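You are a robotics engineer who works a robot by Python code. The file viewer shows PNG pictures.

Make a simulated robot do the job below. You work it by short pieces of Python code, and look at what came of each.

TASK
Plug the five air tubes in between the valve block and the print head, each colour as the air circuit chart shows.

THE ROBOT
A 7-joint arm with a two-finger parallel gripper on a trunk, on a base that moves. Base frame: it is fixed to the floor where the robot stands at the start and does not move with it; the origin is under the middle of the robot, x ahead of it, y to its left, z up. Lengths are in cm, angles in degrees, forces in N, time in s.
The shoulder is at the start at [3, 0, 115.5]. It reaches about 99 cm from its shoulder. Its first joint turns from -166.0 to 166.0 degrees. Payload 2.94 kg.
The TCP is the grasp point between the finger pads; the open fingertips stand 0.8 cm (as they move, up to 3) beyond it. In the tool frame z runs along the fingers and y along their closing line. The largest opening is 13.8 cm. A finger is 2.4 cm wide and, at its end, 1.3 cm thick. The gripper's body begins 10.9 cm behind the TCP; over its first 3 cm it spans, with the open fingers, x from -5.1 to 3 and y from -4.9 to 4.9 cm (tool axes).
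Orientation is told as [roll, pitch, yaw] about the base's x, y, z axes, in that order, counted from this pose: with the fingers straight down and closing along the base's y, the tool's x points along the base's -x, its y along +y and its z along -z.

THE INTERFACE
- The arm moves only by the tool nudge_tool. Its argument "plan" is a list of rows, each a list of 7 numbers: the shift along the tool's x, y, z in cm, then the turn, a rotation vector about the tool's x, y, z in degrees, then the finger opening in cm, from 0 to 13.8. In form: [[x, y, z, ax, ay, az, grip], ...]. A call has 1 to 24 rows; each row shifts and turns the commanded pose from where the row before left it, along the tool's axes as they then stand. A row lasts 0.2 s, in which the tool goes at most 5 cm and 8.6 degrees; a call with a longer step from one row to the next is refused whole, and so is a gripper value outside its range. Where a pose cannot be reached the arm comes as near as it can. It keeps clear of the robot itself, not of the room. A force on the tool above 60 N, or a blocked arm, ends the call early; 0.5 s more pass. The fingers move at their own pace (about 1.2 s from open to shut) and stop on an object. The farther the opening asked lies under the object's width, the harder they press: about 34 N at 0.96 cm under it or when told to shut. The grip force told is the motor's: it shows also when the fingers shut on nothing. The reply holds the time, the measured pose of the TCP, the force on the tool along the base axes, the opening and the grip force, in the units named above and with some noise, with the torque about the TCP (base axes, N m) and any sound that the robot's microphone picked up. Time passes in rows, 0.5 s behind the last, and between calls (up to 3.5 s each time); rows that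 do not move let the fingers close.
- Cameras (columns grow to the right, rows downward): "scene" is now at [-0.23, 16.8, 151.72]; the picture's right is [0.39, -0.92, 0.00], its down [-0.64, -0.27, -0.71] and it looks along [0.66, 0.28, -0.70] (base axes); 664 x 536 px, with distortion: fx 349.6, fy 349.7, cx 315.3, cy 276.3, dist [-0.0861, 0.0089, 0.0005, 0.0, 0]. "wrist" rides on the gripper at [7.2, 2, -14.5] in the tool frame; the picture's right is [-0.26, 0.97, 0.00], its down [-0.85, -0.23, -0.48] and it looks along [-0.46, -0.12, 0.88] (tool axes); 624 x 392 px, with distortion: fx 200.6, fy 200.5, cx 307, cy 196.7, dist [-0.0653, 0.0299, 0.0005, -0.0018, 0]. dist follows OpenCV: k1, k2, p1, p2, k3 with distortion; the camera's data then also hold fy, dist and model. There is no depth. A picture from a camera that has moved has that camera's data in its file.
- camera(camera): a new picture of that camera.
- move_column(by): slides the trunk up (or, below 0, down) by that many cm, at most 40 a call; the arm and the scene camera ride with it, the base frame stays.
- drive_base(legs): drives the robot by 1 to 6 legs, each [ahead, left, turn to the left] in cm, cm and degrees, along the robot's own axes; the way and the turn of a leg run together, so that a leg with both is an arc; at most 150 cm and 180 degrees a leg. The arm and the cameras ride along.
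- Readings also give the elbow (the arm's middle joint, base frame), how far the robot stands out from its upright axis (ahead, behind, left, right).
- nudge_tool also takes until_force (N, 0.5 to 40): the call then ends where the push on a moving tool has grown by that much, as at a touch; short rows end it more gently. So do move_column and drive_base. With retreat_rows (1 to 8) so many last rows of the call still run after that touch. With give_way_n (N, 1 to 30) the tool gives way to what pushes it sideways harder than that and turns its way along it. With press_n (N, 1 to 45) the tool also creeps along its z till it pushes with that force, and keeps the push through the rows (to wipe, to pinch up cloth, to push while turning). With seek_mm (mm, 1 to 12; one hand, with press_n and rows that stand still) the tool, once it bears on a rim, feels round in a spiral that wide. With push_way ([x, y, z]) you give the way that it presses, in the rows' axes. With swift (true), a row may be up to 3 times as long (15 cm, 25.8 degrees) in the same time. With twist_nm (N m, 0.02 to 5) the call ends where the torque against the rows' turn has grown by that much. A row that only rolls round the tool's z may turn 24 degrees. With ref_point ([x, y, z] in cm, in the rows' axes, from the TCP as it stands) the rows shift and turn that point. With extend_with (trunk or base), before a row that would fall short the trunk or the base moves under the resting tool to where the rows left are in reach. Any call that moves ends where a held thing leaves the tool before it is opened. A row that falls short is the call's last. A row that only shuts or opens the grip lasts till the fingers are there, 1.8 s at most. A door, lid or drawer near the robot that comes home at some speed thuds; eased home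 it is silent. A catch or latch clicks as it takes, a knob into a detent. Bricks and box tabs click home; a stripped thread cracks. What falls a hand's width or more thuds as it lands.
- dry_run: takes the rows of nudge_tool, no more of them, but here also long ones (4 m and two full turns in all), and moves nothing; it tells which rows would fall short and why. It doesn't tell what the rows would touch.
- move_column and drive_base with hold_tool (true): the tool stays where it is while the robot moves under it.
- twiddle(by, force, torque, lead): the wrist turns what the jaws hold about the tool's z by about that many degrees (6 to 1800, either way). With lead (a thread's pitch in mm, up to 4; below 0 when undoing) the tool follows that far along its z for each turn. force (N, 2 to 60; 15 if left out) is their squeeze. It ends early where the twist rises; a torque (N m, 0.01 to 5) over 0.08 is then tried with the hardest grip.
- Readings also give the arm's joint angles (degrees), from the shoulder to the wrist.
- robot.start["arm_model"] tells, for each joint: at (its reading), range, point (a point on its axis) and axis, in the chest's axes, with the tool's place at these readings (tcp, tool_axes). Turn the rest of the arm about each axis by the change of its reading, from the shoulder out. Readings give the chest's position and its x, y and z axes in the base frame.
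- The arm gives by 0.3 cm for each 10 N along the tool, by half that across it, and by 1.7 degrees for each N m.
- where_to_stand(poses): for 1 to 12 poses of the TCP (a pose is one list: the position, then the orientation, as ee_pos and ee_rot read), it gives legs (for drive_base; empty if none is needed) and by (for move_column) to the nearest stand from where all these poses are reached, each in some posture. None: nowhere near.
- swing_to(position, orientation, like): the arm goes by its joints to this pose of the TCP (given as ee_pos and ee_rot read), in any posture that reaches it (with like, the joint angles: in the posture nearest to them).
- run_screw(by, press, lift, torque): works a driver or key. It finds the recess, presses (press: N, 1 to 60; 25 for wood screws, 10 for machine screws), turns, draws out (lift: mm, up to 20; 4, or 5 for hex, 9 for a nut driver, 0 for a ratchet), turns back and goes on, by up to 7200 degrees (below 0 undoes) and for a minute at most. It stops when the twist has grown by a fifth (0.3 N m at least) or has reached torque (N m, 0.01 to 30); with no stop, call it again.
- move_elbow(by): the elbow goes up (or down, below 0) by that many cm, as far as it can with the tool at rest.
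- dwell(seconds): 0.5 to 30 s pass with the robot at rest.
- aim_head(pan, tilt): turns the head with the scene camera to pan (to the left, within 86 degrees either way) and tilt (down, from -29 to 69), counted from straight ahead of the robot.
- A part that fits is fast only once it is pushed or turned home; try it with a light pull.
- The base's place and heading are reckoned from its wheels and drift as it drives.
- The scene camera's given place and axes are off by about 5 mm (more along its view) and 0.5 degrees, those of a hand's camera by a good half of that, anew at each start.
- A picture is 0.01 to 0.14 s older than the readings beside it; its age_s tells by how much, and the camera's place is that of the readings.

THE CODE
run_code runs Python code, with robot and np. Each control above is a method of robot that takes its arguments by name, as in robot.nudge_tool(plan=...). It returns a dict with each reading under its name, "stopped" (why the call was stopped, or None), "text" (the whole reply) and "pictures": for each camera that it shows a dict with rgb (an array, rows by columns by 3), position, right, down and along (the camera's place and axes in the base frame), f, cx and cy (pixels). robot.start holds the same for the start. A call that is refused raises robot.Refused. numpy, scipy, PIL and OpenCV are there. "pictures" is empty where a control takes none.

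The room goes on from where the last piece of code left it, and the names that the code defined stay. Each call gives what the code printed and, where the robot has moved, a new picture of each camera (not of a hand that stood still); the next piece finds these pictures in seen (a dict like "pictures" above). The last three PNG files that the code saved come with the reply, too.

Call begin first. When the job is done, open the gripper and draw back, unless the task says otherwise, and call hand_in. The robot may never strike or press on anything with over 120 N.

Request:
begin()

```text
The code runs in /workdir/runs/start0.
time: 0.0
ee_pos: [41.37, -13.09, 130.28]
ee_rot: [0.0, 0.0, 0.0]
wrist_force: [0.2, -0.7, 0.3]
torque: [0.0, 0.01, -0.04]
finger_gap: 13.81
gripper_force: 0.2
joint angles: [25.8, 4.2, 7.4, 81.0, -0.5, 94.9, -18.4]
elbow: [8.59, -2.01, 150.92]
trunk travel left (down, up): [-37.5, 7.9]
robot x, y, heading: [0.12, -0.09, -0.2]
stands out: [46.5, 28.3, 28.3, 28.3]
chest position: [0.03, -0.03, 115.57]
chest axes: [[1.0, 0.0, 0.0], [0.0, 1.0, 0.0], [0.0, 0.0, 1.0]]
head pan, tilt: [23.0, 44.4]
at 0 s; pictures: scene, wrist
```

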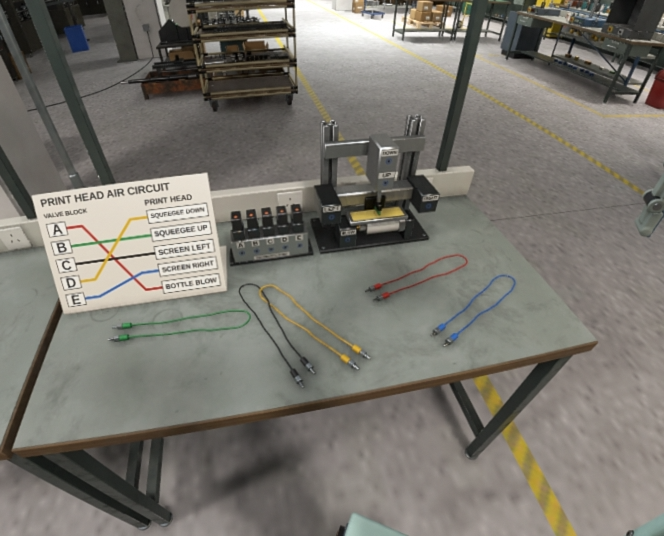

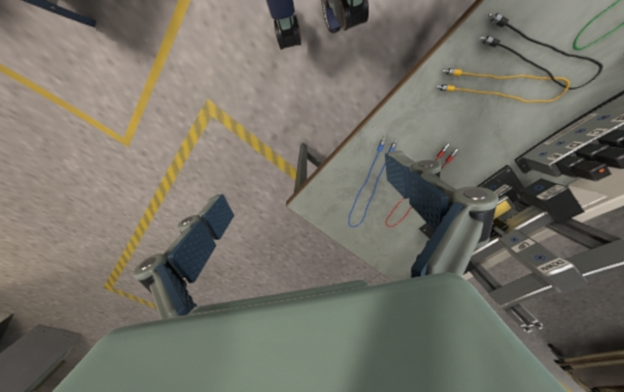

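```python
import numpy as np, cv2
from PIL import Image
s=robot.start
for k,v in s.items():
    if k!='pictures': print(k, v)
for c,p in s['pictures'].items():
    print(c,{k:(v if k!='rgb' else v.shape) for k,v in p.items()})
im=s['pictures']['scene']['rgb']
Image.fromarray(im[100:320,20:470]).resize((1800,880),Image.LANCZOS).save('a.png')
Image.fromarray(im[230:420,80:540]).resize((1840,760),Image.LANCZOS).save('b.png')
```

```text
stopped None
text time: 0.0
ee_pos: [41.37, -13.09, 130.28]
ee_rot: [0.0, 0.0, 0.0]
wrist_force: [0.2, -0.7, 0.3]
torque: [0.0, 0.01, -0.04]
finger_gap: 13.81
gripper_force: 0.2
joint angles: [25.8, 4.2, 7.4, 81.0, -0.5, 94.9, -18.4]
elbow: [8.59, -2.01, 150.92]
trunk travel left (down, up): [-37.5, 7.9]
robot x, y, heading: [0.12, -0.09, -0.2]
stands out: [46.5, 28.3, 28.3, 28.3]
chest position: [0.03, -0.03, 115.57]
chest axes: [[1.0, 0.0, 0.0], [0.0, 1.0, 0.0], [0.0, 0.0, 1.0]]
head pan, tilt: [23.0, 44.4]
time 0.0
ee_pos [41.37, -13.09, 130.28]
ee_rot [0.0, 0.0, 0.0]
wrist_force [0.2, -0.7, 0.3]
torque [0.0, 0.01, -0.04]
finger_gap 13.81
gripper_force 0.2
joint angles [25.8, 4.2, 7.4, 81.0, -0.5, 94.9, -18.4]
elbow [8.59, -2.01, 150.92]
trunk travel left (down, up) [-37.5, 7.9]
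robot x, y, heading [0.12, -0.09, -0.2]
stands out [46.5, 28.3, 28.3, 28.3]
chest position [0.03, -0.03, 115.57]
chest axes [[1.0, 0.0, 0.0], [0.0, 1.0, 0.0], [0.0, 0.0, 1.0]]
head pan, tilt [23.0, 44.4]
arm_model {'at': [25.77, 4.17, 7.39, 81.0, -0.54, 94.85, -18.44], 'range': [[-164.0, 164.0], [-84.0, 118.0], [-147.0, 147.0], [2.0, 147.0], [-164.0, 164.0], [-115.0, 115.0], [-172.0, 172.0]], 'point': [[3.0, 0.0, -14.0], [3.0, 0.0, 0.0], [3.71, -0.34, 10.77], [8.6, -2.21, 35.66], [18.9, -5.68, 40.01], [41.39, -13.19, 42.03], [41.39, -13.19, 35.03]], 'axis': [[0.0, 0.0, -1.0], [0.4348, 0.9005, 0.0], [0.0655, -0.0316, 0.9974], [0.3156, 0.9488, 0.0094], [0.9452, -0.3153, 0.0847], [0.3164, 0.9486, 0.0], [0.0001, 0.0, -1.0]], 'slides': [False, False, False, False, False, False, False], 'tcp': [41.4, -13.19, 14.83], 'tool_axes': [[-1.0, 0.0, -0.0001], [0.0, 1.0, 0.0], [0.0001, 0.0, -1.0]]}
scene {'position': array([ -0.23,  16.8 , 151.72]), 'right': array([ 0.3903, -0.9207,  0.    ]), 'down': array([-0.644 , -0.273 , -0.7146]), 'along': array([ 0.658 ,  0.2789, -0.6995]), 'f': 349.6, 'cx': 315.3, 'cy': 276.3, 'fy': 349.7, 'dist': array([-0.0861,  0.0089,  0.0005,  0.    ,  0.    ]), 'model': 'radial', 'age_s': 0.039, 'rgb': (536, 664, 3)}
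wrist {'position': array([ 34.05, -11.31, 144.77]), 'right': array([2.633e-01, 9.647e-01, 1.000e-04]), 'down': array([ 0.8486, -0.2318,  0.4756]), 'along': array([ 0.4589, -0.1251, -0.8797]), 'f': 200.6, 'cx': 307.0, 'cy': 196.7, 'fy': 200.5, 'dist': array([-0.0653,  0.0299,  0.0005, -0.0018,  0.    ]), 'model': 'radial', 'age_s': 0.043, 'rgb': (392, 624, 3)}
at 0 s; pictures: a.png, b.png
```

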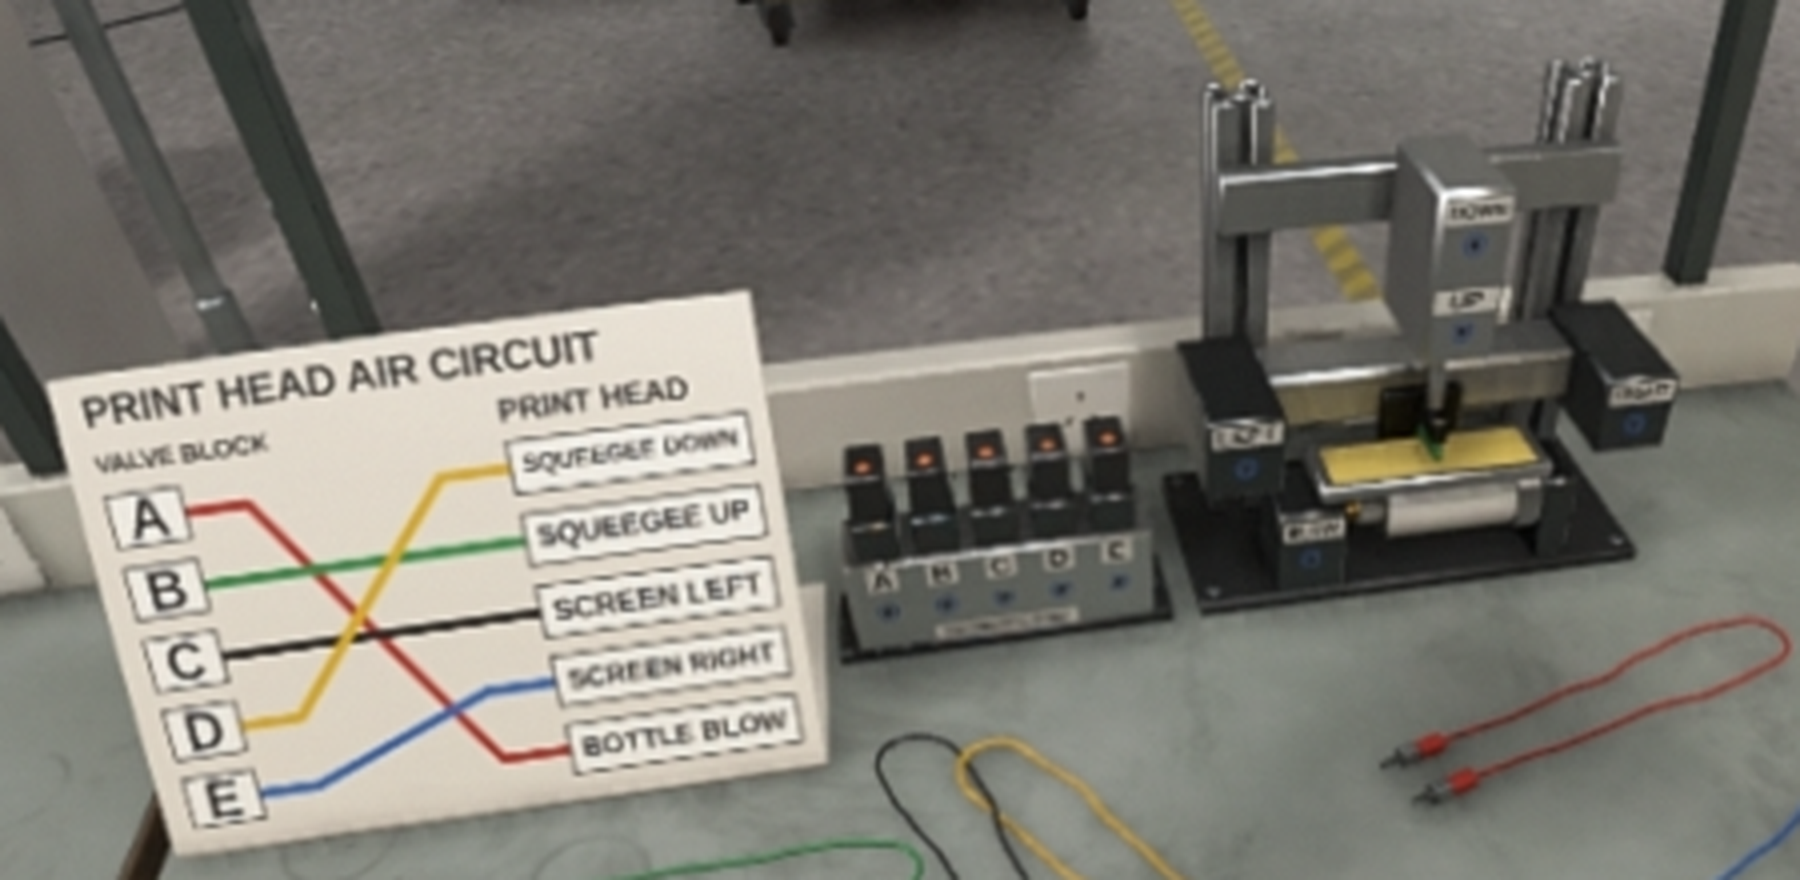

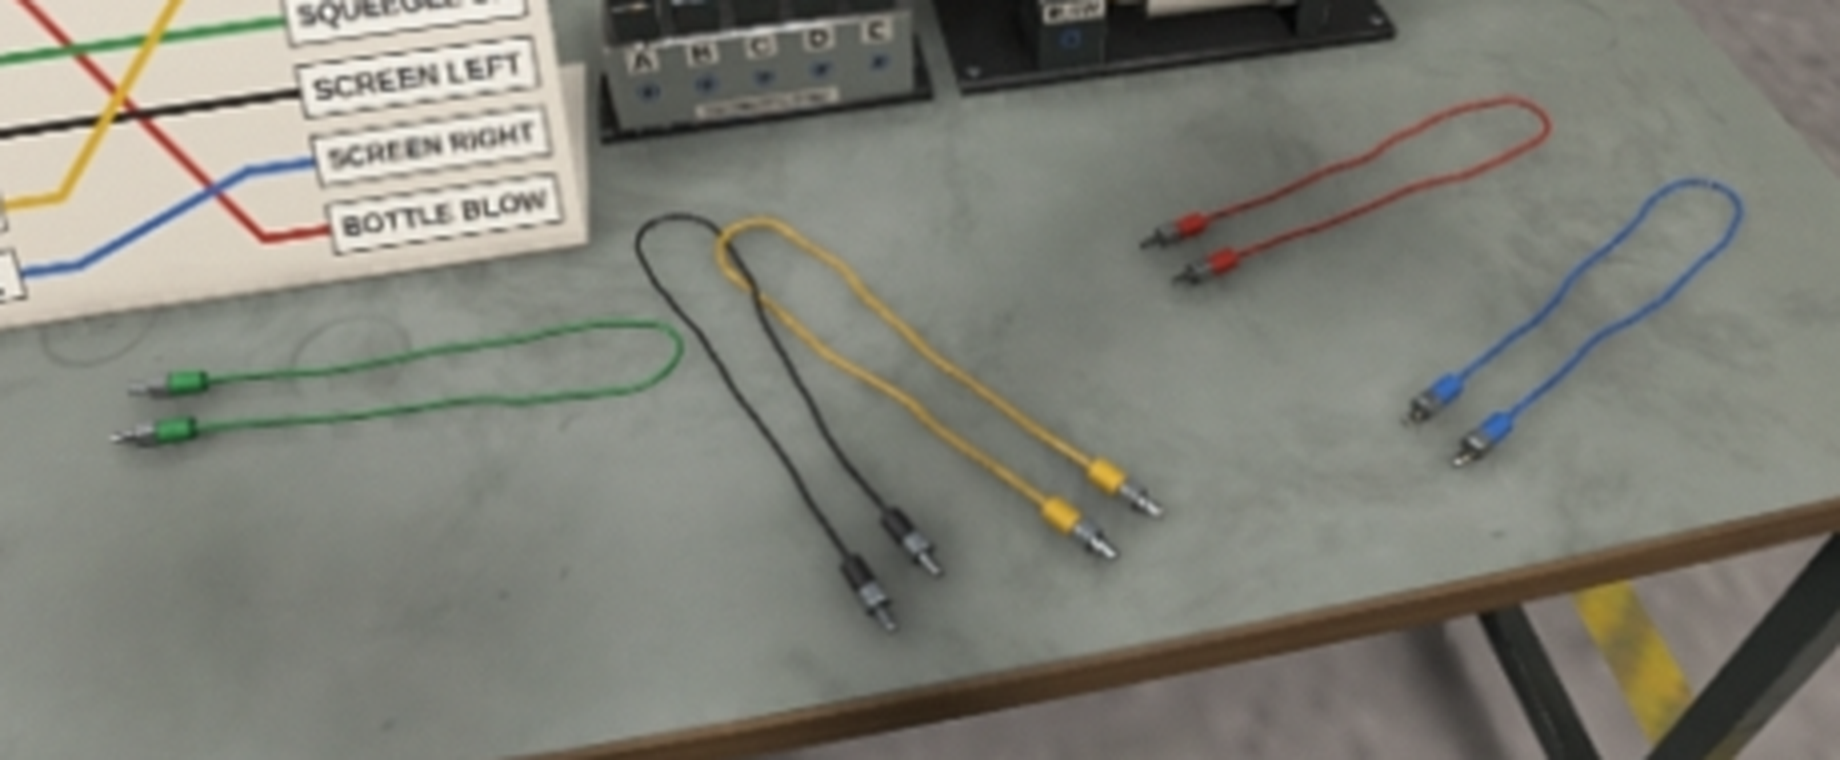

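```python
from scipy.spatial.transform import Rotation as Rot
from scipy.optimize import least_squares
import pickle
def Kd(p): return np.array([[p['f'],0,p['cx']],[0,p.get('fy',p['f']),p['cy']],[0,0,1.]]), np.array(p['dist'],float)
def Rc(p): return np.stack([p['right'],p['down'],p['along']],1).astype(float)
def ray(p,uv):
    K,d=Kd(p)
    x=cv2.undistortPointsIter(np.array([[uv]],float),K,d,None,None,(cv2.TERM_CRITERIA_COUNT|cv2.TERM_CRITERIA_EPS,100,1e-9))[0,0]
    v=Rc(p)@np.array([x[0],x[1],1.]); return np.array(p['position'],float), v/np.linalg.norm(v)
def proj(p,X):
    K,d=Kd(p); X=np.atleast_2d(np.array(X,float))
    Y=(X-p['position'])@Rc(p)
    u,_=cv2.projectPoints(Y,np.zeros(3),np.zeros(3),K,d); u=u[:,0]
    return u if len(u)>1 else u[0]
def onz(p,uv,z):
    o,v=ray(p,uv); return o+v*(z-o[2])/v[2]
def onplane(p,uv,P,n):
    o,v=ray(p,uv); return o+v*np.dot(np.array(P)-o,n)/np.dot(v,n)
def tri(obs):
    A=np.zeros((3,3));b=np.zeros(3)
    for p,uv in obs:
        o,v=ray(p,uv); M=np.eye(3)-np.outer(v,v); A+=M; b+=M@o
    X=np.linalg.solve(A,b)
    return X,[np.round(proj(p,X)-uv,1) for p,uv in obs]
np.set_printoptions(precision=2,suppress=True,linewidth=160)
S0=s['pictures']['scene'];W0=s['pictures']['wrist']
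for n,a,b in [('corner',(598,343),(287,204)),('yel1',(356.5,349),(457,72)),('yel2',(345,358.5),(450,87)),('blk1',(304.5,361),(493,41)),('blk2',(294,373),(502,20)),('DOWN',(388.5,161),(541,260)),]:
    print(n,tri([(S0,a),(W0,b)]))
Image.fromarray(W0['rgb'][0:330,270:624]).resize((1416,1320),Image.LANCZOS).save('a.png')
```

```text
corner (array([ 64.63, -26.25,  88.15]), [array([0.7, 0.7]), array([0.6, 0.3])])
yel1 (array([39.65, 24.33, 91.36]), [array([1.4, 3.2]), array([2.9, 1.3])])
yel2 (array([43.23, 27.86, 82.09]), [array([-0.4, -1. ]), array([-0.8, -0.4])])
blk1 (array([35.66, 34.35, 87.02]), [array([0.6, 1.8]), array([1.7, 0.6])])
blk2 (array([32.24, 35.23, 87.07]), [array([0.5, 1.4]), array([1.5, 0.5])])
DOWN (array([ 80.88,  31.62, 112.61]), [array([0. , 0.2]), array([0.2, 0.1])])
at 0 s; pictures: a.png
```

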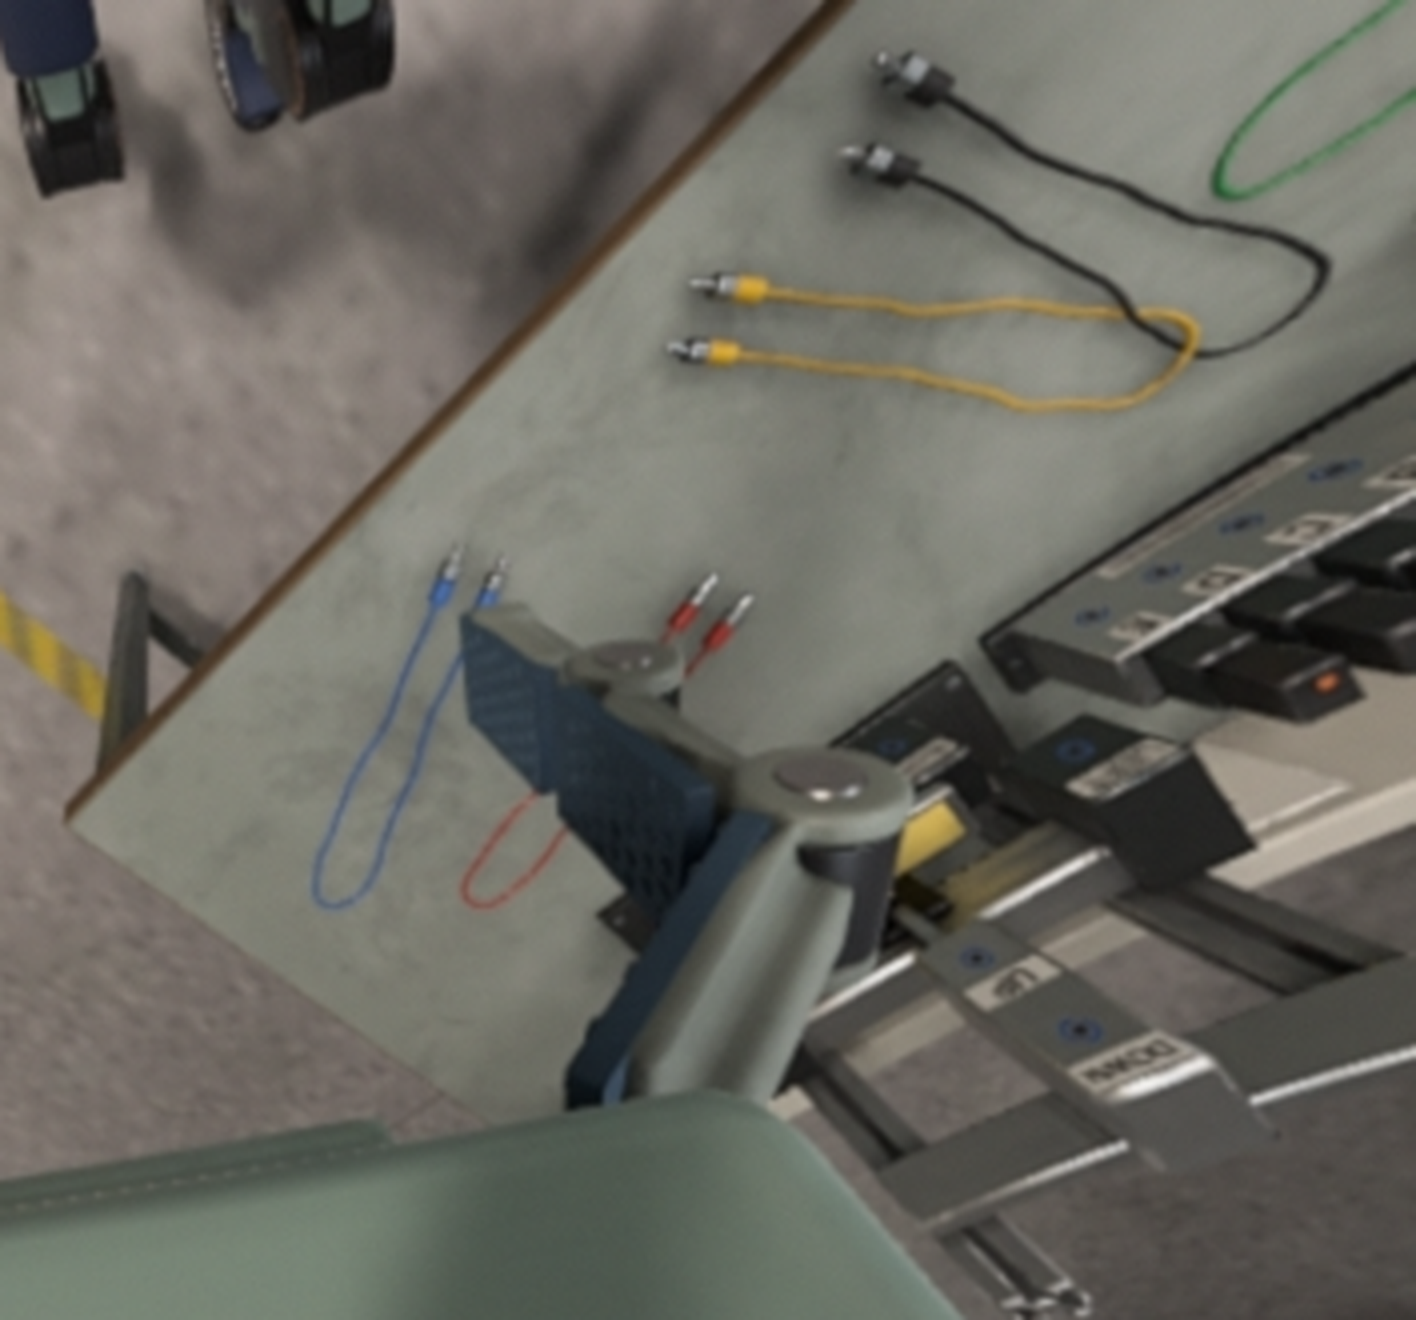

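```python
for n,a,b in [('yel1',(356.5,349),(450.5,88)),('yel2',(345,358.5),(457.5,72)),('blue1',(442,326.5),(391.5,150)),('blue2',(454,336.5),(380,148.5)),('red1',(378,286),(450,159)),('red2',(386,295.5),(441,154)),('E',(300,245.5),(543,154)),('D',(285.5,247.3),(560.5,143)),('C',(271,249),(580.5,131)),('B',(256.5,251),(603.5,117)),('LEFT',(331.5,217),(539,187.5)),('UP',(385.5,182.5),(514,239.5)),('DOWN',(388.5,161),(540,257.5)),('BLOW',(347.7,239.7),(493,187))]:
    print(n,tri([(S0,a),(W0,b)]))
for n,a in [('edgeR',(598,343)),('edgeM',(300,407)),('edgeL',(12,452)),('g1',(127,325.5)),('g2',(124,337.5)),('gloop',(250,317)),('vbL',(230,265.5)),('vbR',(313,254.5)),('phL',(320,253)),('phR',(428,238)),('chartR',(227,291)),('chartL',(63,314))]:
    print(n,onz(S0,a,87))
```

```text
yel1 (array([43.05, 25.29, 87.  ]), [array([0.3, 0.7]), array([0.6, 0.3])])
yel2 (array([39.77, 26.79, 87.03]), [array([0.3, 0.8]), array([0.7, 0.3])])
blue1 (array([55.63,  8.7 , 87.85]), [array([0.8, 1.6]), array([1.2, 0.7])])
blue2 (array([54.54,  5.61, 87.08]), [array([0.7, 1.3]), array([1. , 0.6])])
red1 (array([63.05, 26.12, 87.37]), [array([0.3, 0.8]), array([0.6, 0.4])])
red2 (array([60.77, 23.38, 87.24]), [array([0.3, 0.8]), array([0.6, 0.4])])
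E (array([66.87, 49.8 , 90.38]), [array([0.1, 0.4]), array([0.4, 0.2])])
D (array([64.7 , 53.19, 90.31]), [array([0.1, 0.3]), array([0.4, 0.2])])
C (array([62.53, 56.53, 90.29]), [array([0.1, 0.3]), array([0.5, 0.1])])
B (array([60.19, 59.73, 90.32]), [array([0.1, 0.5]), array([0.8, 0.2])])
LEFT (array([72.04, 42.75, 98.35]), [array([0.1, 0.7]), array([0.8, 0.4])])
UP (array([ 80.15,  31.37, 106.78]), [array([0.1, 1.3]), array([1.3, 1. ])])
DOWN (array([ 80.27,  31.46, 112.66]), [array([0.1, 1.1]), array([1.4, 1. ])])
BLOW (array([74.99, 38.67, 89.82]), [array([0.1, 0.7]), array([0.6, 0.4])])
edgeR [ 65.97 -26.89  87.  ]
edgeM [26.28 31.24 87.  ]
edgeL [-4.37 76.37 87.  ]
g1 [27.9 77.2 87. ]
g2 [24.95 75.3  87.  ]
gloop [41.89 51.49 87.  ]
vbL [55.41 65.84 87.  ]
vbR [68.51 46.64 87.  ]
phL [69.88 45.07 87.  ]
phR [89.11 17.77 87.  ]
chartR [46.93 61.26 87.  ]
chartL [23.8  95.24 87.  ]
at 0 s; pictures: none, as the robot has not moved
```

```python
r=robot.drive_base(legs=[[0,0,34.4],[5,0,0]])
print(r['text'])
r=robot.aim_head(pan=-8,tilt=45)
print(r['text'])
```

```text
time: 2.8
ee_pos: [45.79, 15.65, 130.33]
ee_rot: [0.0, -0.1, 34.8]
wrist_force: [0.4, 0.1, -0.2]
torque: [0.01, 0.01, 0.0]
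finger_gap: 13.81
gripper_force: 0.0
joint angles: [25.8, 4.2, 7.4, 81.0, -0.5, 94.9, -18.4]
elbow: [12.71, 5.91, 151.14]
trunk travel left (down, up): [-37.5, 7.9]
robot x, y, heading: [4.05, 2.88, 34.9]
stands out: [46.5, 28.3, 28.3, 28.3]
chest position: [4.1, 2.96, 115.42]
chest axes: [[0.8216, 0.5701, -0.0002], [-0.5701, 0.8216, 0.0], [0.0002, 0.0001, 1.0]]
head pan, tilt: [23.0, 44.4]
time: 4.1
ee_pos: [45.79, 15.65, 130.34]
ee_rot: [0.0, -0.1, 34.8]
wrist_force: [-0.3, -0.3, -0.5]
torque: [-0.01, -0.02, -0.01]
finger_gap: 13.81
gripper_force: 0.0
joint angles: [25.8, 4.2, 7.4, 81.0, -0.5, 94.9, -18.4]
elbow: [12.71, 5.91, 151.14]
trunk travel left (down, up): [-37.5, 7.9]
robot x, y, heading: [4.07, 2.9, 34.9]
stands out: [46.5, 28.3, 28.3, 28.3]
chest position: [4.1, 2.97, 115.42]
chest axes: [[0.8216, 0.5701, 0.0], [-0.5701, 0.8216, 0.0], [0.0, 0.0, 1.0]]
head pan, tilt: [-8.0, 44.9]
at 4 s; pictures: scene, wrist
```

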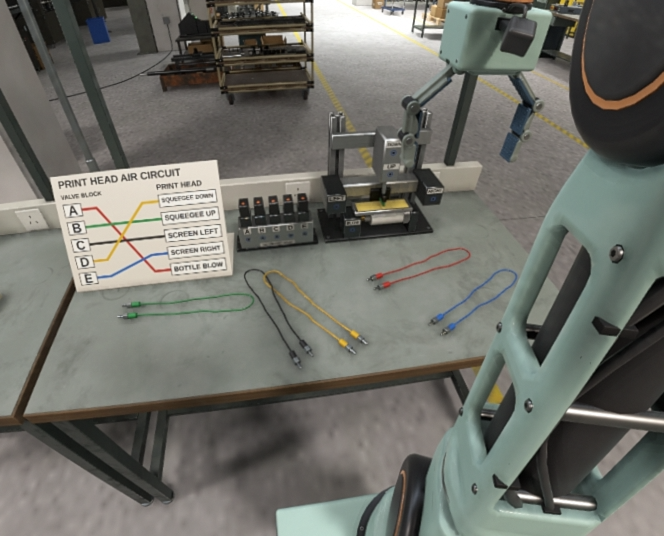

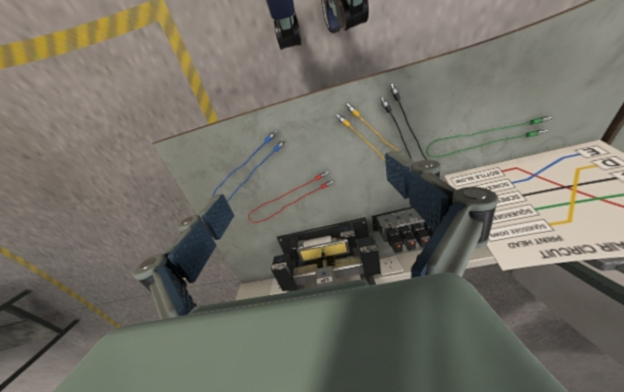

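```python
TH=34.4
RW=Rot.from_euler('z',TH,degrees=True).as_matrix()   # work->base
R0=np.diag([-1.,1,-1])
def toW(p):
    q=dict(p)
    for k in ('position','right','down','along'): q[k]=RW.T@np.array(p[k],float)
    return q
class St: pass
st=St(); st.r=r; st.grip=13.8; LOG=[]
def upd(r): st.r=r; LOG.append({k:v for k,v in r.items() if k!='pictures'}); return r
def pose(r=None):
    r=r or st.r
    return RW.T@np.array(r['ee_pos'],float), RW.T@Rot.from_euler('xyz',r['ee_rot'],degrees=True).as_matrix()@R0
def force(r=None):
    r=r or st.r
    return RW.T@np.array(r['wrist_force'],float)
def torque(r=None):
    r=r or st.r
    return RW.T@np.array(r['torque'],float)
def ori(yaw=0,tilt=0,lean=0):
    # yaw: heading of the plug tip (0 = into the bench); tilt: fingers lean toward the tip; lean: roll about the plug axis (+ = hand to the right)
    return (Rot.from_euler('z',yaw,degrees=True)*Rot.from_euler('x',lean,degrees=True)*Rot.from_euler('y',-tilt,degrees=True)).as_matrix()@R0
def angs(R):
    a=Rot.from_matrix(R@R0.T).as_euler('ZXY',degrees=True); return np.array([a[0],-a[2],a[1]])
def tobase(P,R):
    return list(map(float,RW@np.array(P,float))), list(map(float,Rot.from_matrix(RW@R@R0.T).as_euler('xyz',degrees=True)))
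def show(r=None):
    r=r or st.r
    P,R=pose(r)
    print('t',r['time'],'P',P,'yaw/tilt/lean',angs(R).round(1),'F',force(r).round(1),'T',torque(r),'gap',r['finger_gap'],'gf',r['gripper_force'],'q',r['joint angles'],'stopped',r['stopped'])
    ex=[l for l in r['text'].split('\n') if l.split(':')[0] not in ('time','ee_pos','ee_rot','wrist_force','torque','finger_gap','gripper_force','joint angles','elbow','trunk travel left (down, up)','robot x, y, heading','stands out','chest position','chest axes','head pan, tilt')]
    if ex: print('  >>',ex)
def rows_between(P0,Ra,P1,Rb,grip,step=3.0,astep=7.0):
    P0=np.array(P0,float);P1=np.array(P1,float)
    rv=Rot.from_matrix(Ra.T@Rb).as_rotvec()
    n=max(1,int(np.ceil(np.linalg.norm(P1-P0)/step)),int(np.ceil(np.degrees(np.linalg.norm(rv))/astep)))
    rows=[];R=Ra
    for i in range(n):
        rows.append([*map(float,R.T@(P1-P0)/n),*map(float,np.degrees(rv)/n),float(grip)])
        R=R@Rot.from_rotvec(rv/n).as_matrix()
    return rows
def nudge(rows,**kw):
    r=None
    for i in range(0,len(rows),24):
        r=upd(robot.nudge_tool(plan=rows[i:i+24],**kw))
        if r['stopped']: break
    st.grip=rows[-1][6]
    return r
def go(P=None,R=None,grip=None,step=3.0,astep=7.0,quiet=False,**kw):
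    P0,Ra=pose()
    P=P0 if P is None else np.array(P,float); R=Ra if R is None else R
    grip=st.grip if grip is None else grip
    r=nudge(rows_between(P0,Ra,P,R,grip,step,astep),**kw)
    if not quiet or r['stopped']: show(r)
    return r
def setgrip(g,quiet=False):
    r=nudge([[0,0,0,0,0,0,g]])
    if not quiet: show(r)
    return r
def cam(c='wrist'):
    r=robot.camera(camera=c)
    p=toW(r['pictures'][c])
    if 'ee_pos' in r: upd(r)
    p['P'],p['R']=pose(); return p
def zoom(p,box=None,k=3,name='a.png',pts=None,grid=0):
    im=p['rgb'] if isinstance(p,dict) else p
    if box is None: box=(0,0,im.shape[1],im.shape[0])
    x0,y0,x1,y1=map(int,box); x0=max(x0,0);y0=max(y0,0);x1=min(x1,im.shape[1]);y1=min(y1,im.shape[0])
    z=cv2.resize(im[y0:y1,x0:x1],None,fx=k,fy=k,interpolation=cv2.INTER_CUBIC)
    f=lambda u,v:(int(round((u-x0+.5)*k-.5)),int(round((v-y0+.5)*k-.5)))
    if grid:
        for u in range((x0//grid+1)*grid,x1,grid):
            a=f(u,y0)[0]; cv2.line(z,(a,0),(a,8),(255,255,0),1); cv2.putText(z,str(u),(a-12,20),0,0.4,(255,255,0),1)
        for v in range((y0//grid+1)*grid,y1,grid):
            a=f(x0,v)[1]; cv2.line(z,(0,a),(8,a),(255,255,0),1); cv2.putText(z,str(v),(10,a+4),0,0.4,(255,255,0),1)
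    if pts is not None:
        for u,v in np.atleast_2d(pts): cv2.drawMarker(z,f(u,v),(255,0,255),cv2.MARKER_CROSS,9,1)
    if name: Image.fromarray(z).save(name)
    return z
AM=s['arm_model']; Q0=np.array(AM['at']); QR=np.array(AM['range']); AP=np.array(AM['point']); AA=np.array(AM['axis']); AA/=np.linalg.norm(AA,axis=1)[:,None]
def chest():
    return RW.T@np.array(st.r['chest position']), RW.T@np.array(st.r['chest axes']).T
def fk(q,ch=None,full=False):
    R=np.eye(3);t=np.zeros(3);pts=[]
    for i in range(7):
        pts.append(R@AP[i]+t)
        Ri=cv2.Rodrigues(AA[i]*np.radians(q[i]-Q0[i]))[0]
        t=R@(AP[i]-Ri@AP[i])+t; R=R@Ri
    c,C=ch or chest()
    P=c+C@(R@np.array(AM['tcp'])+t); Rt=C@R@np.array(AM['tool_axes']).T
    if full: return P,Rt,np.array([c+C@p for p in pts])
    return P,Rt
def ik(P,R,q0,ch=None,w=0.01):
    ch=ch or chest(); q0=np.clip(np.array(q0,float),QR[:,0]+1,QR[:,1]-1)
    def f(q):
        p,r_=fk(q,ch); return np.r_[p-P,30*cv2.Rodrigues(r_.T@R)[0].ravel(),w*(q-q0)*0.1]
    o=least_squares(f,q0,bounds=(QR[:,0],QR[:,1]),max_nfev=60)
    return o.x,np.linalg.norm(o.fun[:6])
show(); print(fk(st.r['joint angles'],full=True), chest())
S1=toW(seen['scene']);W1=toW(seen['wrist'])
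zoom(S1,(380,0,600,180),5,'a.png'); zoom(W1,(200,60,624,300),4,'b.png',grid=20)
qd=[0,40,0,70,0,50,0]
for n,P,R in [('A',(79,19.4,93),ori(0,30,20)),('E',(79,3.4,93),ori(0,30)),('DOWN',(79,-19,115),ori(0,30)),('RIGHT',(79,-33,101),ori(0,30)),('green',(66,47,90),ori(90,30)),('red',(66,-15,90),ori(90,30)),('blue',(50,-25,90),ori(125,30)),('yel',(50,-3,90),ori(-150,30)),('blk',(48,10,90),ori(-160,30))]:
    q,e=ik(np.array(P),R,qd); print(n,q.round(0),round(e,2))
```

```text
t 4.1 P [ 46.62 -12.96 130.34] yaw/tilt/lean [0.4 0.1 0. ] F [-0.4 -0.1 -0.5] T [-0.02 -0.01 -0.01] gap 13.81 gf 0.0 q [25.8, 4.2, 7.4, 81.0, -0.5, 94.9, -18.4] stopped None
(array([ 46.53, -12.79, 130.23]), array([[-1.  , -0.01, -0.  ],
       [-0.01,  1.  ,  0.  ],
       [ 0.  ,  0.  , -1.  ]]), array([[  8.06,   0.15, 101.42],
       [  8.06,   0.15, 115.42],
       [  8.78,  -0.19, 126.19],
       [ 13.69,  -2.03, 151.08],
       [ 24.01,  -5.44, 155.42],
       [ 46.55, -12.82, 157.43],
       [ 46.54, -12.81, 150.43]])) (array([  5.06,   0.13, 115.42]), array([[ 1.  , -0.01,  0.  ],
       [ 0.01,  1.  ,  0.  ],
       [ 0.  ,  0.  ,  1.  ]]))
A [-4. 51. 10. 81. 17. 16. -1.] 0.0
E [-4. 48. -2. 84. -1. 19.  5.] 0.0
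DOWN [ 20.  39.   2.  61.  10.  52. -23.] 0.0
RIGHT [ 32.  57.   5.  52.  15.  46. -38.] 0.0
green [-16.  69.  32.  52.  -3.  48. -63.] 0.0
red [  44.   67.   38.   61.   -7.   71. -110.] 0.0
blue [  54.   61.   32.   72.  -16.   82. -148.] 0.0
yel [-34.  56. -44.  93.  21.  70. 134.] 0.0
blk [-43.  56. -42.  91.  28.  77. 152.] 0.0
at 4 s; pictures: a.png, b.png
```

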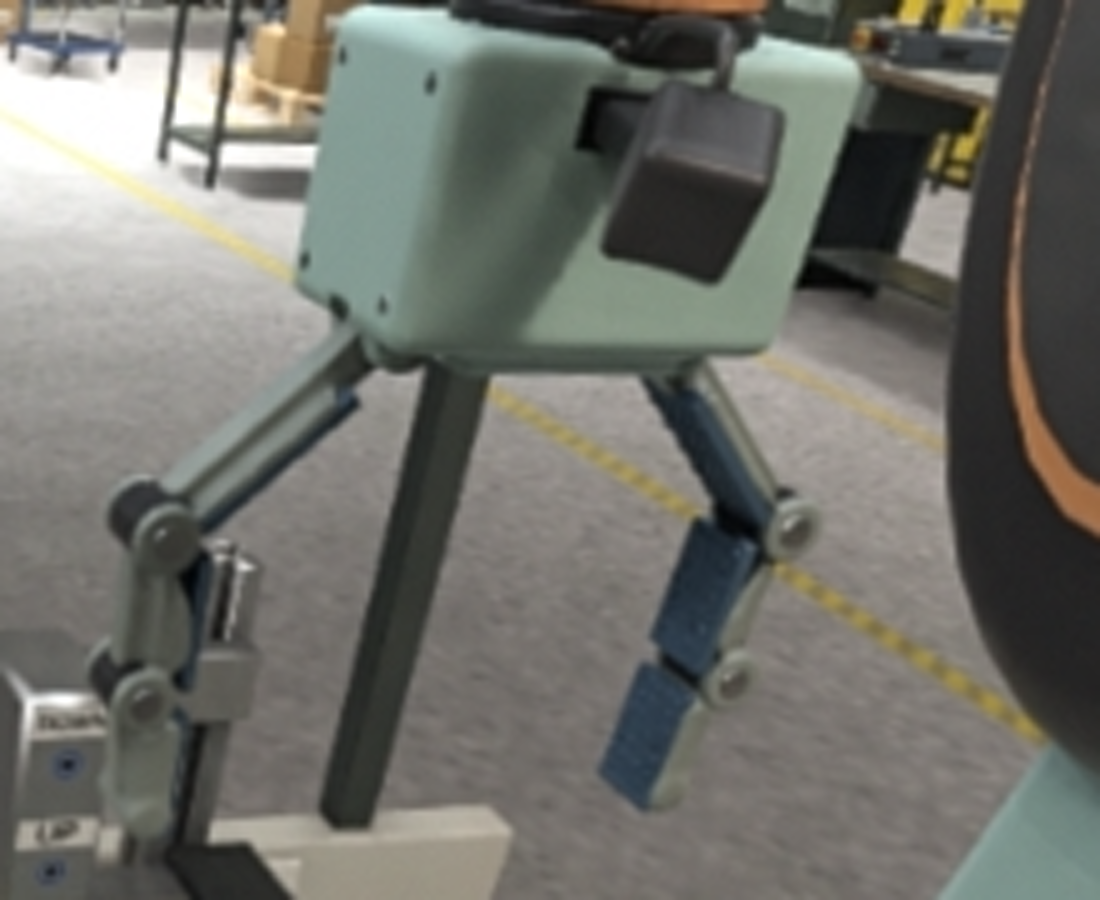

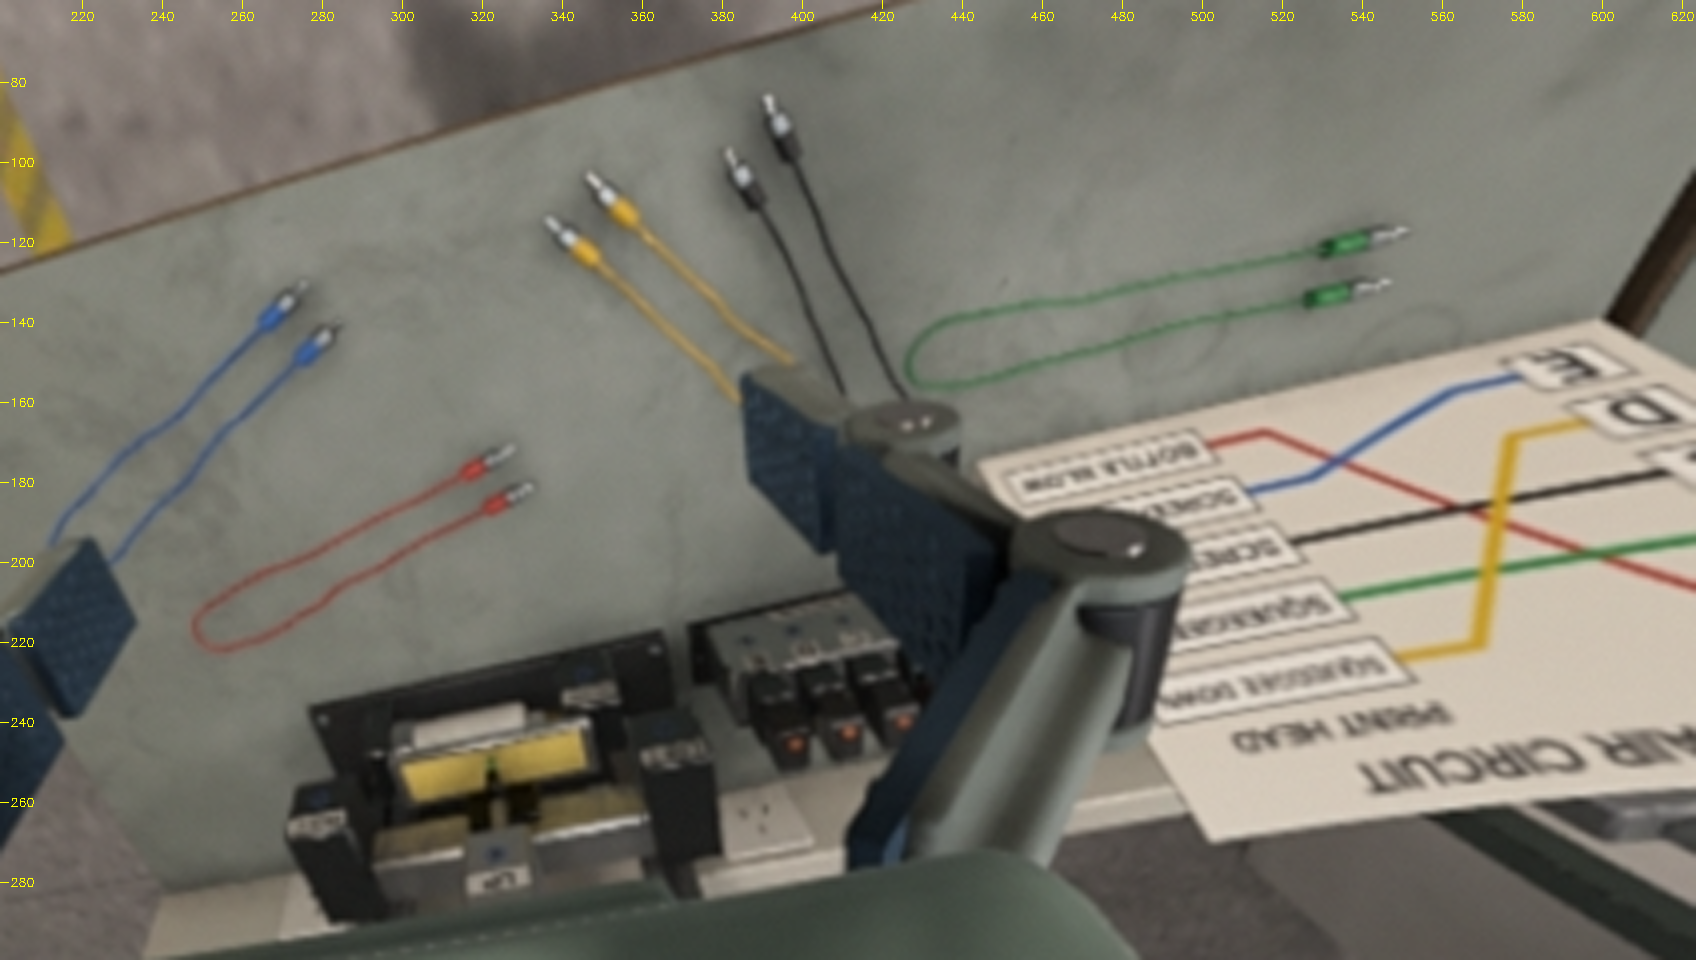

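```python
G={}
for g in (4,1.3,0.0):
    setgrip(g); G[g]=(cam('wrist'),cam('scene'))
Image.fromarray(np.hstack([zoom(G[g][0],(200,100,440,340),2.5,None,grid=20) for g in G])).save('a.png')
Image.fromarray(np.hstack([zoom(G[g][1],(420,40,540,200),5,None,grid=20) for g in G])).save('b.png')
setgrip(4)
```

```text
t 5.3 P [ 46.62 -12.96 130.34] yaw/tilt/lean [0.4 0.1 0. ] F [-0.5 -0.2  0.3] T [0.   0.02 0.03] gap 3.99 gf 0.4 q [25.8, 4.2, 7.4, 81.0, -0.5, 94.9, -18.4] stopped None
  >> ['mean force: [0.39, 0.11, 0.06]', "joints allow a turn about the tool's z of: [190.0, -150.0]"]
t 6.1 P [ 46.62 -12.96 130.34] yaw/tilt/lean [0.4 0.1 0. ] F [-0.  -0.2 -0.9] T [0.   0.02 0.  ] gap 1.3 gf 0.4 q [25.8, 4.2, 7.4, 81.0, -0.5, 94.9, -18.4] stopped None
  >> ['mean force: [-0.3, 0.1, 0.01]', "joints allow a turn about the tool's z of: [190.0, -150.0]"]
t 6.7 P [ 46.62 -12.96 130.34] yaw/tilt/lean [0.4 0.1 0. ] F [-0.5 -0.7  0.3] T [-0.01  0.02 -0.01] gap 0.0 gf 25.0 q [25.8, 4.2, 7.4, 81.0, -0.5, 94.9, -18.4] stopped None
  >> ['mean force: [0.06, 0.1, 0.15]', "joints allow a turn about the tool's z of: [190.0, -150.0]"]
t 7.5 P [ 46.62 -12.96 130.34] yaw/tilt/lean [0.4 0.1 0. ] F [0.1 0.1 0.3] T [ 0.    0.02 -0.02] gap 3.99 gf 0.1 q [25.8, 4.2, 7.4, 81.0, -0.5, 94.9, -18.4] stopped None
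  >> ['mean force: [0.1, -0.06, 0.17]', "joints allow a turn about the tool's z of: [190.0, -150.0]"]
at 8 s; pictures: scene, wrist, a.png, b.png
```

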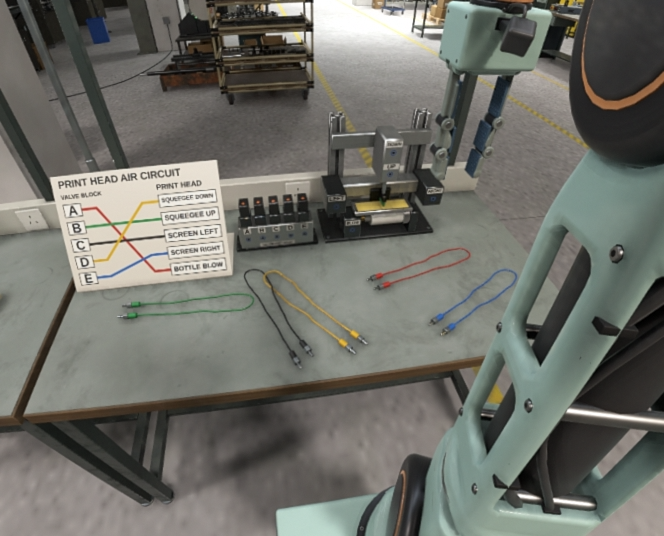

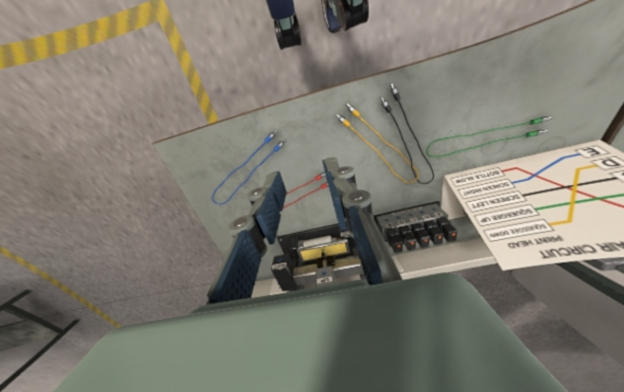

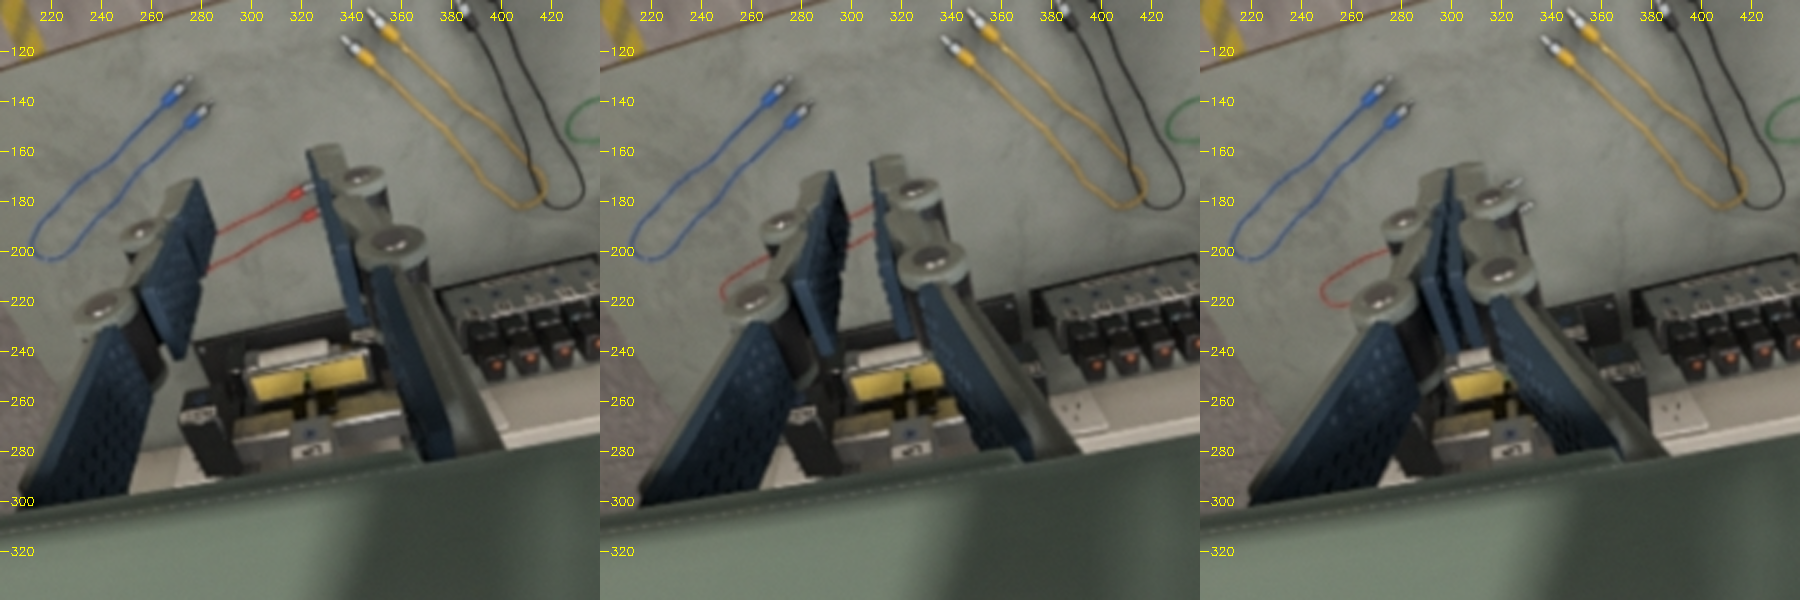

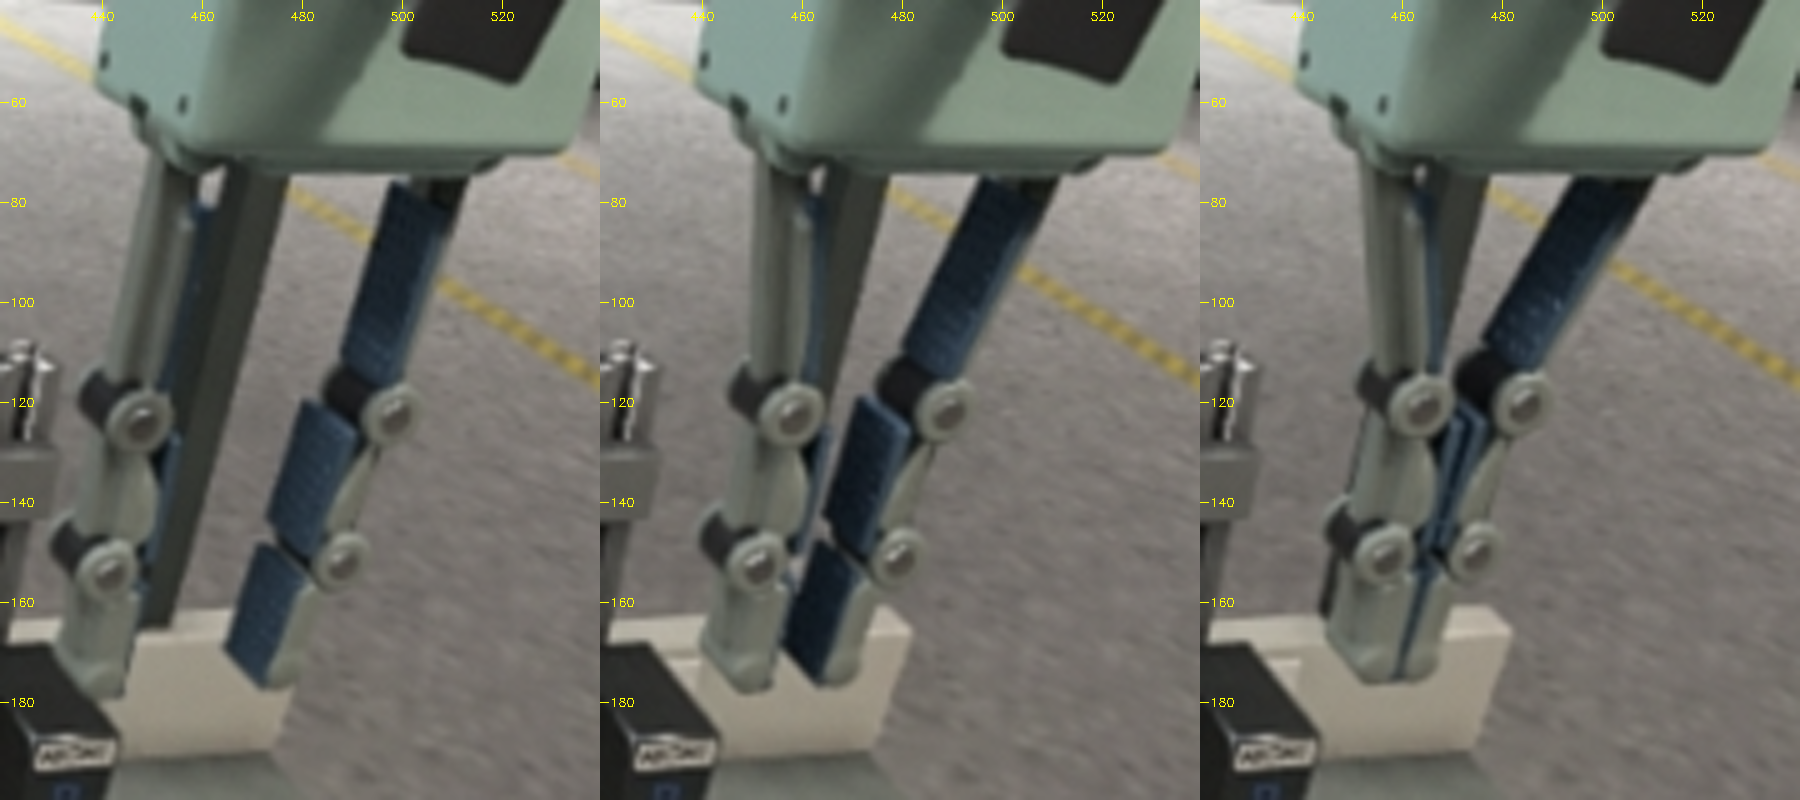

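```python
def totool(p,X): return (np.array(X)-p['P'])@p['R']
for g,uvs,ss in [(4,[(322.3,160),(278.3,171)],[(444,178),(472,177)]),(1.3,[(307.5,164),(292.3,168)],[(453.5,177),(463,176.5)]),(0.0,[(299.5,166)],[(458.5,175.5)])]:
    p=G[g][0]
    for uv,u2 in zip(uvs,ss):
        X=onplane(p,uv,p['P']+p['R'][:,0]*1.2,p['R'][:,0]); Y,e=tri([(p,uv),(G[g][1],u2)])
        print(g,totool(p,X),totool(p,Y),e)
p=G[4][0]
print(totool(p,p['position']),p['R'].T@Rc(p))
go((60,-13,112),ori(0,30)); V=[cam()]
go((66,-13,100),ori(0,30)); V.append(cam())
zoom(V[0],None,3,'a.png',grid=20);zoom(V[1],None,3,'b.png',grid=20)
```

```text
4 [1.2  1.95 3.99] [1.68 2.11 2.21] [array([2. , 0.9]), array([1.2, 0.6])]
4 [ 1.2  -2.49  4.12] [ 1.79 -1.92  2.16] [array([1.2, 0.4]), array([0.8, 0.2])]
1.3 [1.2  0.49 3.94] [1.72 0.78 2.09] [array([1.8, 0.7]), array([1.1, 0.4])]
1.3 [ 1.2  -1.04  3.92] [ 1.74 -0.6   2.06] [array([1.6, 0.6]), array([1. , 0.3])]
0.0 [ 1.2  -0.31  3.96] [1.79 0.12 1.86] [array([2.1, 0.8]), array([1.3, 0.5])]
[  7.35   2.13 -14.41] [[-0.26 -0.85 -0.46]
 [ 0.96 -0.23 -0.13]
 [ 0.   -0.48  0.88]]
t 9.7 P [ 59.87 -13.05 112.03] yaw/tilt/lean [-0.2 30.1 -0.1] F [1.  0.5 0.4] T [ 0.03  0.01 -0.01] gap 3.99 gf 0.1 q [26.5, 8.4, 8.0, 112.7, 15.3, 31.1, -29.6] stopped None
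  >> ["joints allow a turn about the tool's z of: [210.0, -150.0]"]
t 11.2 P [ 65.9  -12.88 100.  ] yaw/tilt/lean [-0.1 29.7 -0.1] F [-0.9 -0.3 -0.2] T [ 0.01  0.01 -0.02] gap 3.99 gf 0.0 q [23.6, 27.0, 8.7, 108.7, 14.8, 16.4, -29.6] stopped None
  >> ["joints allow a turn about the tool's z of: [240.0, -210.0]"]
at 11 s; pictures: scene, wrist, a.png, b.png
```

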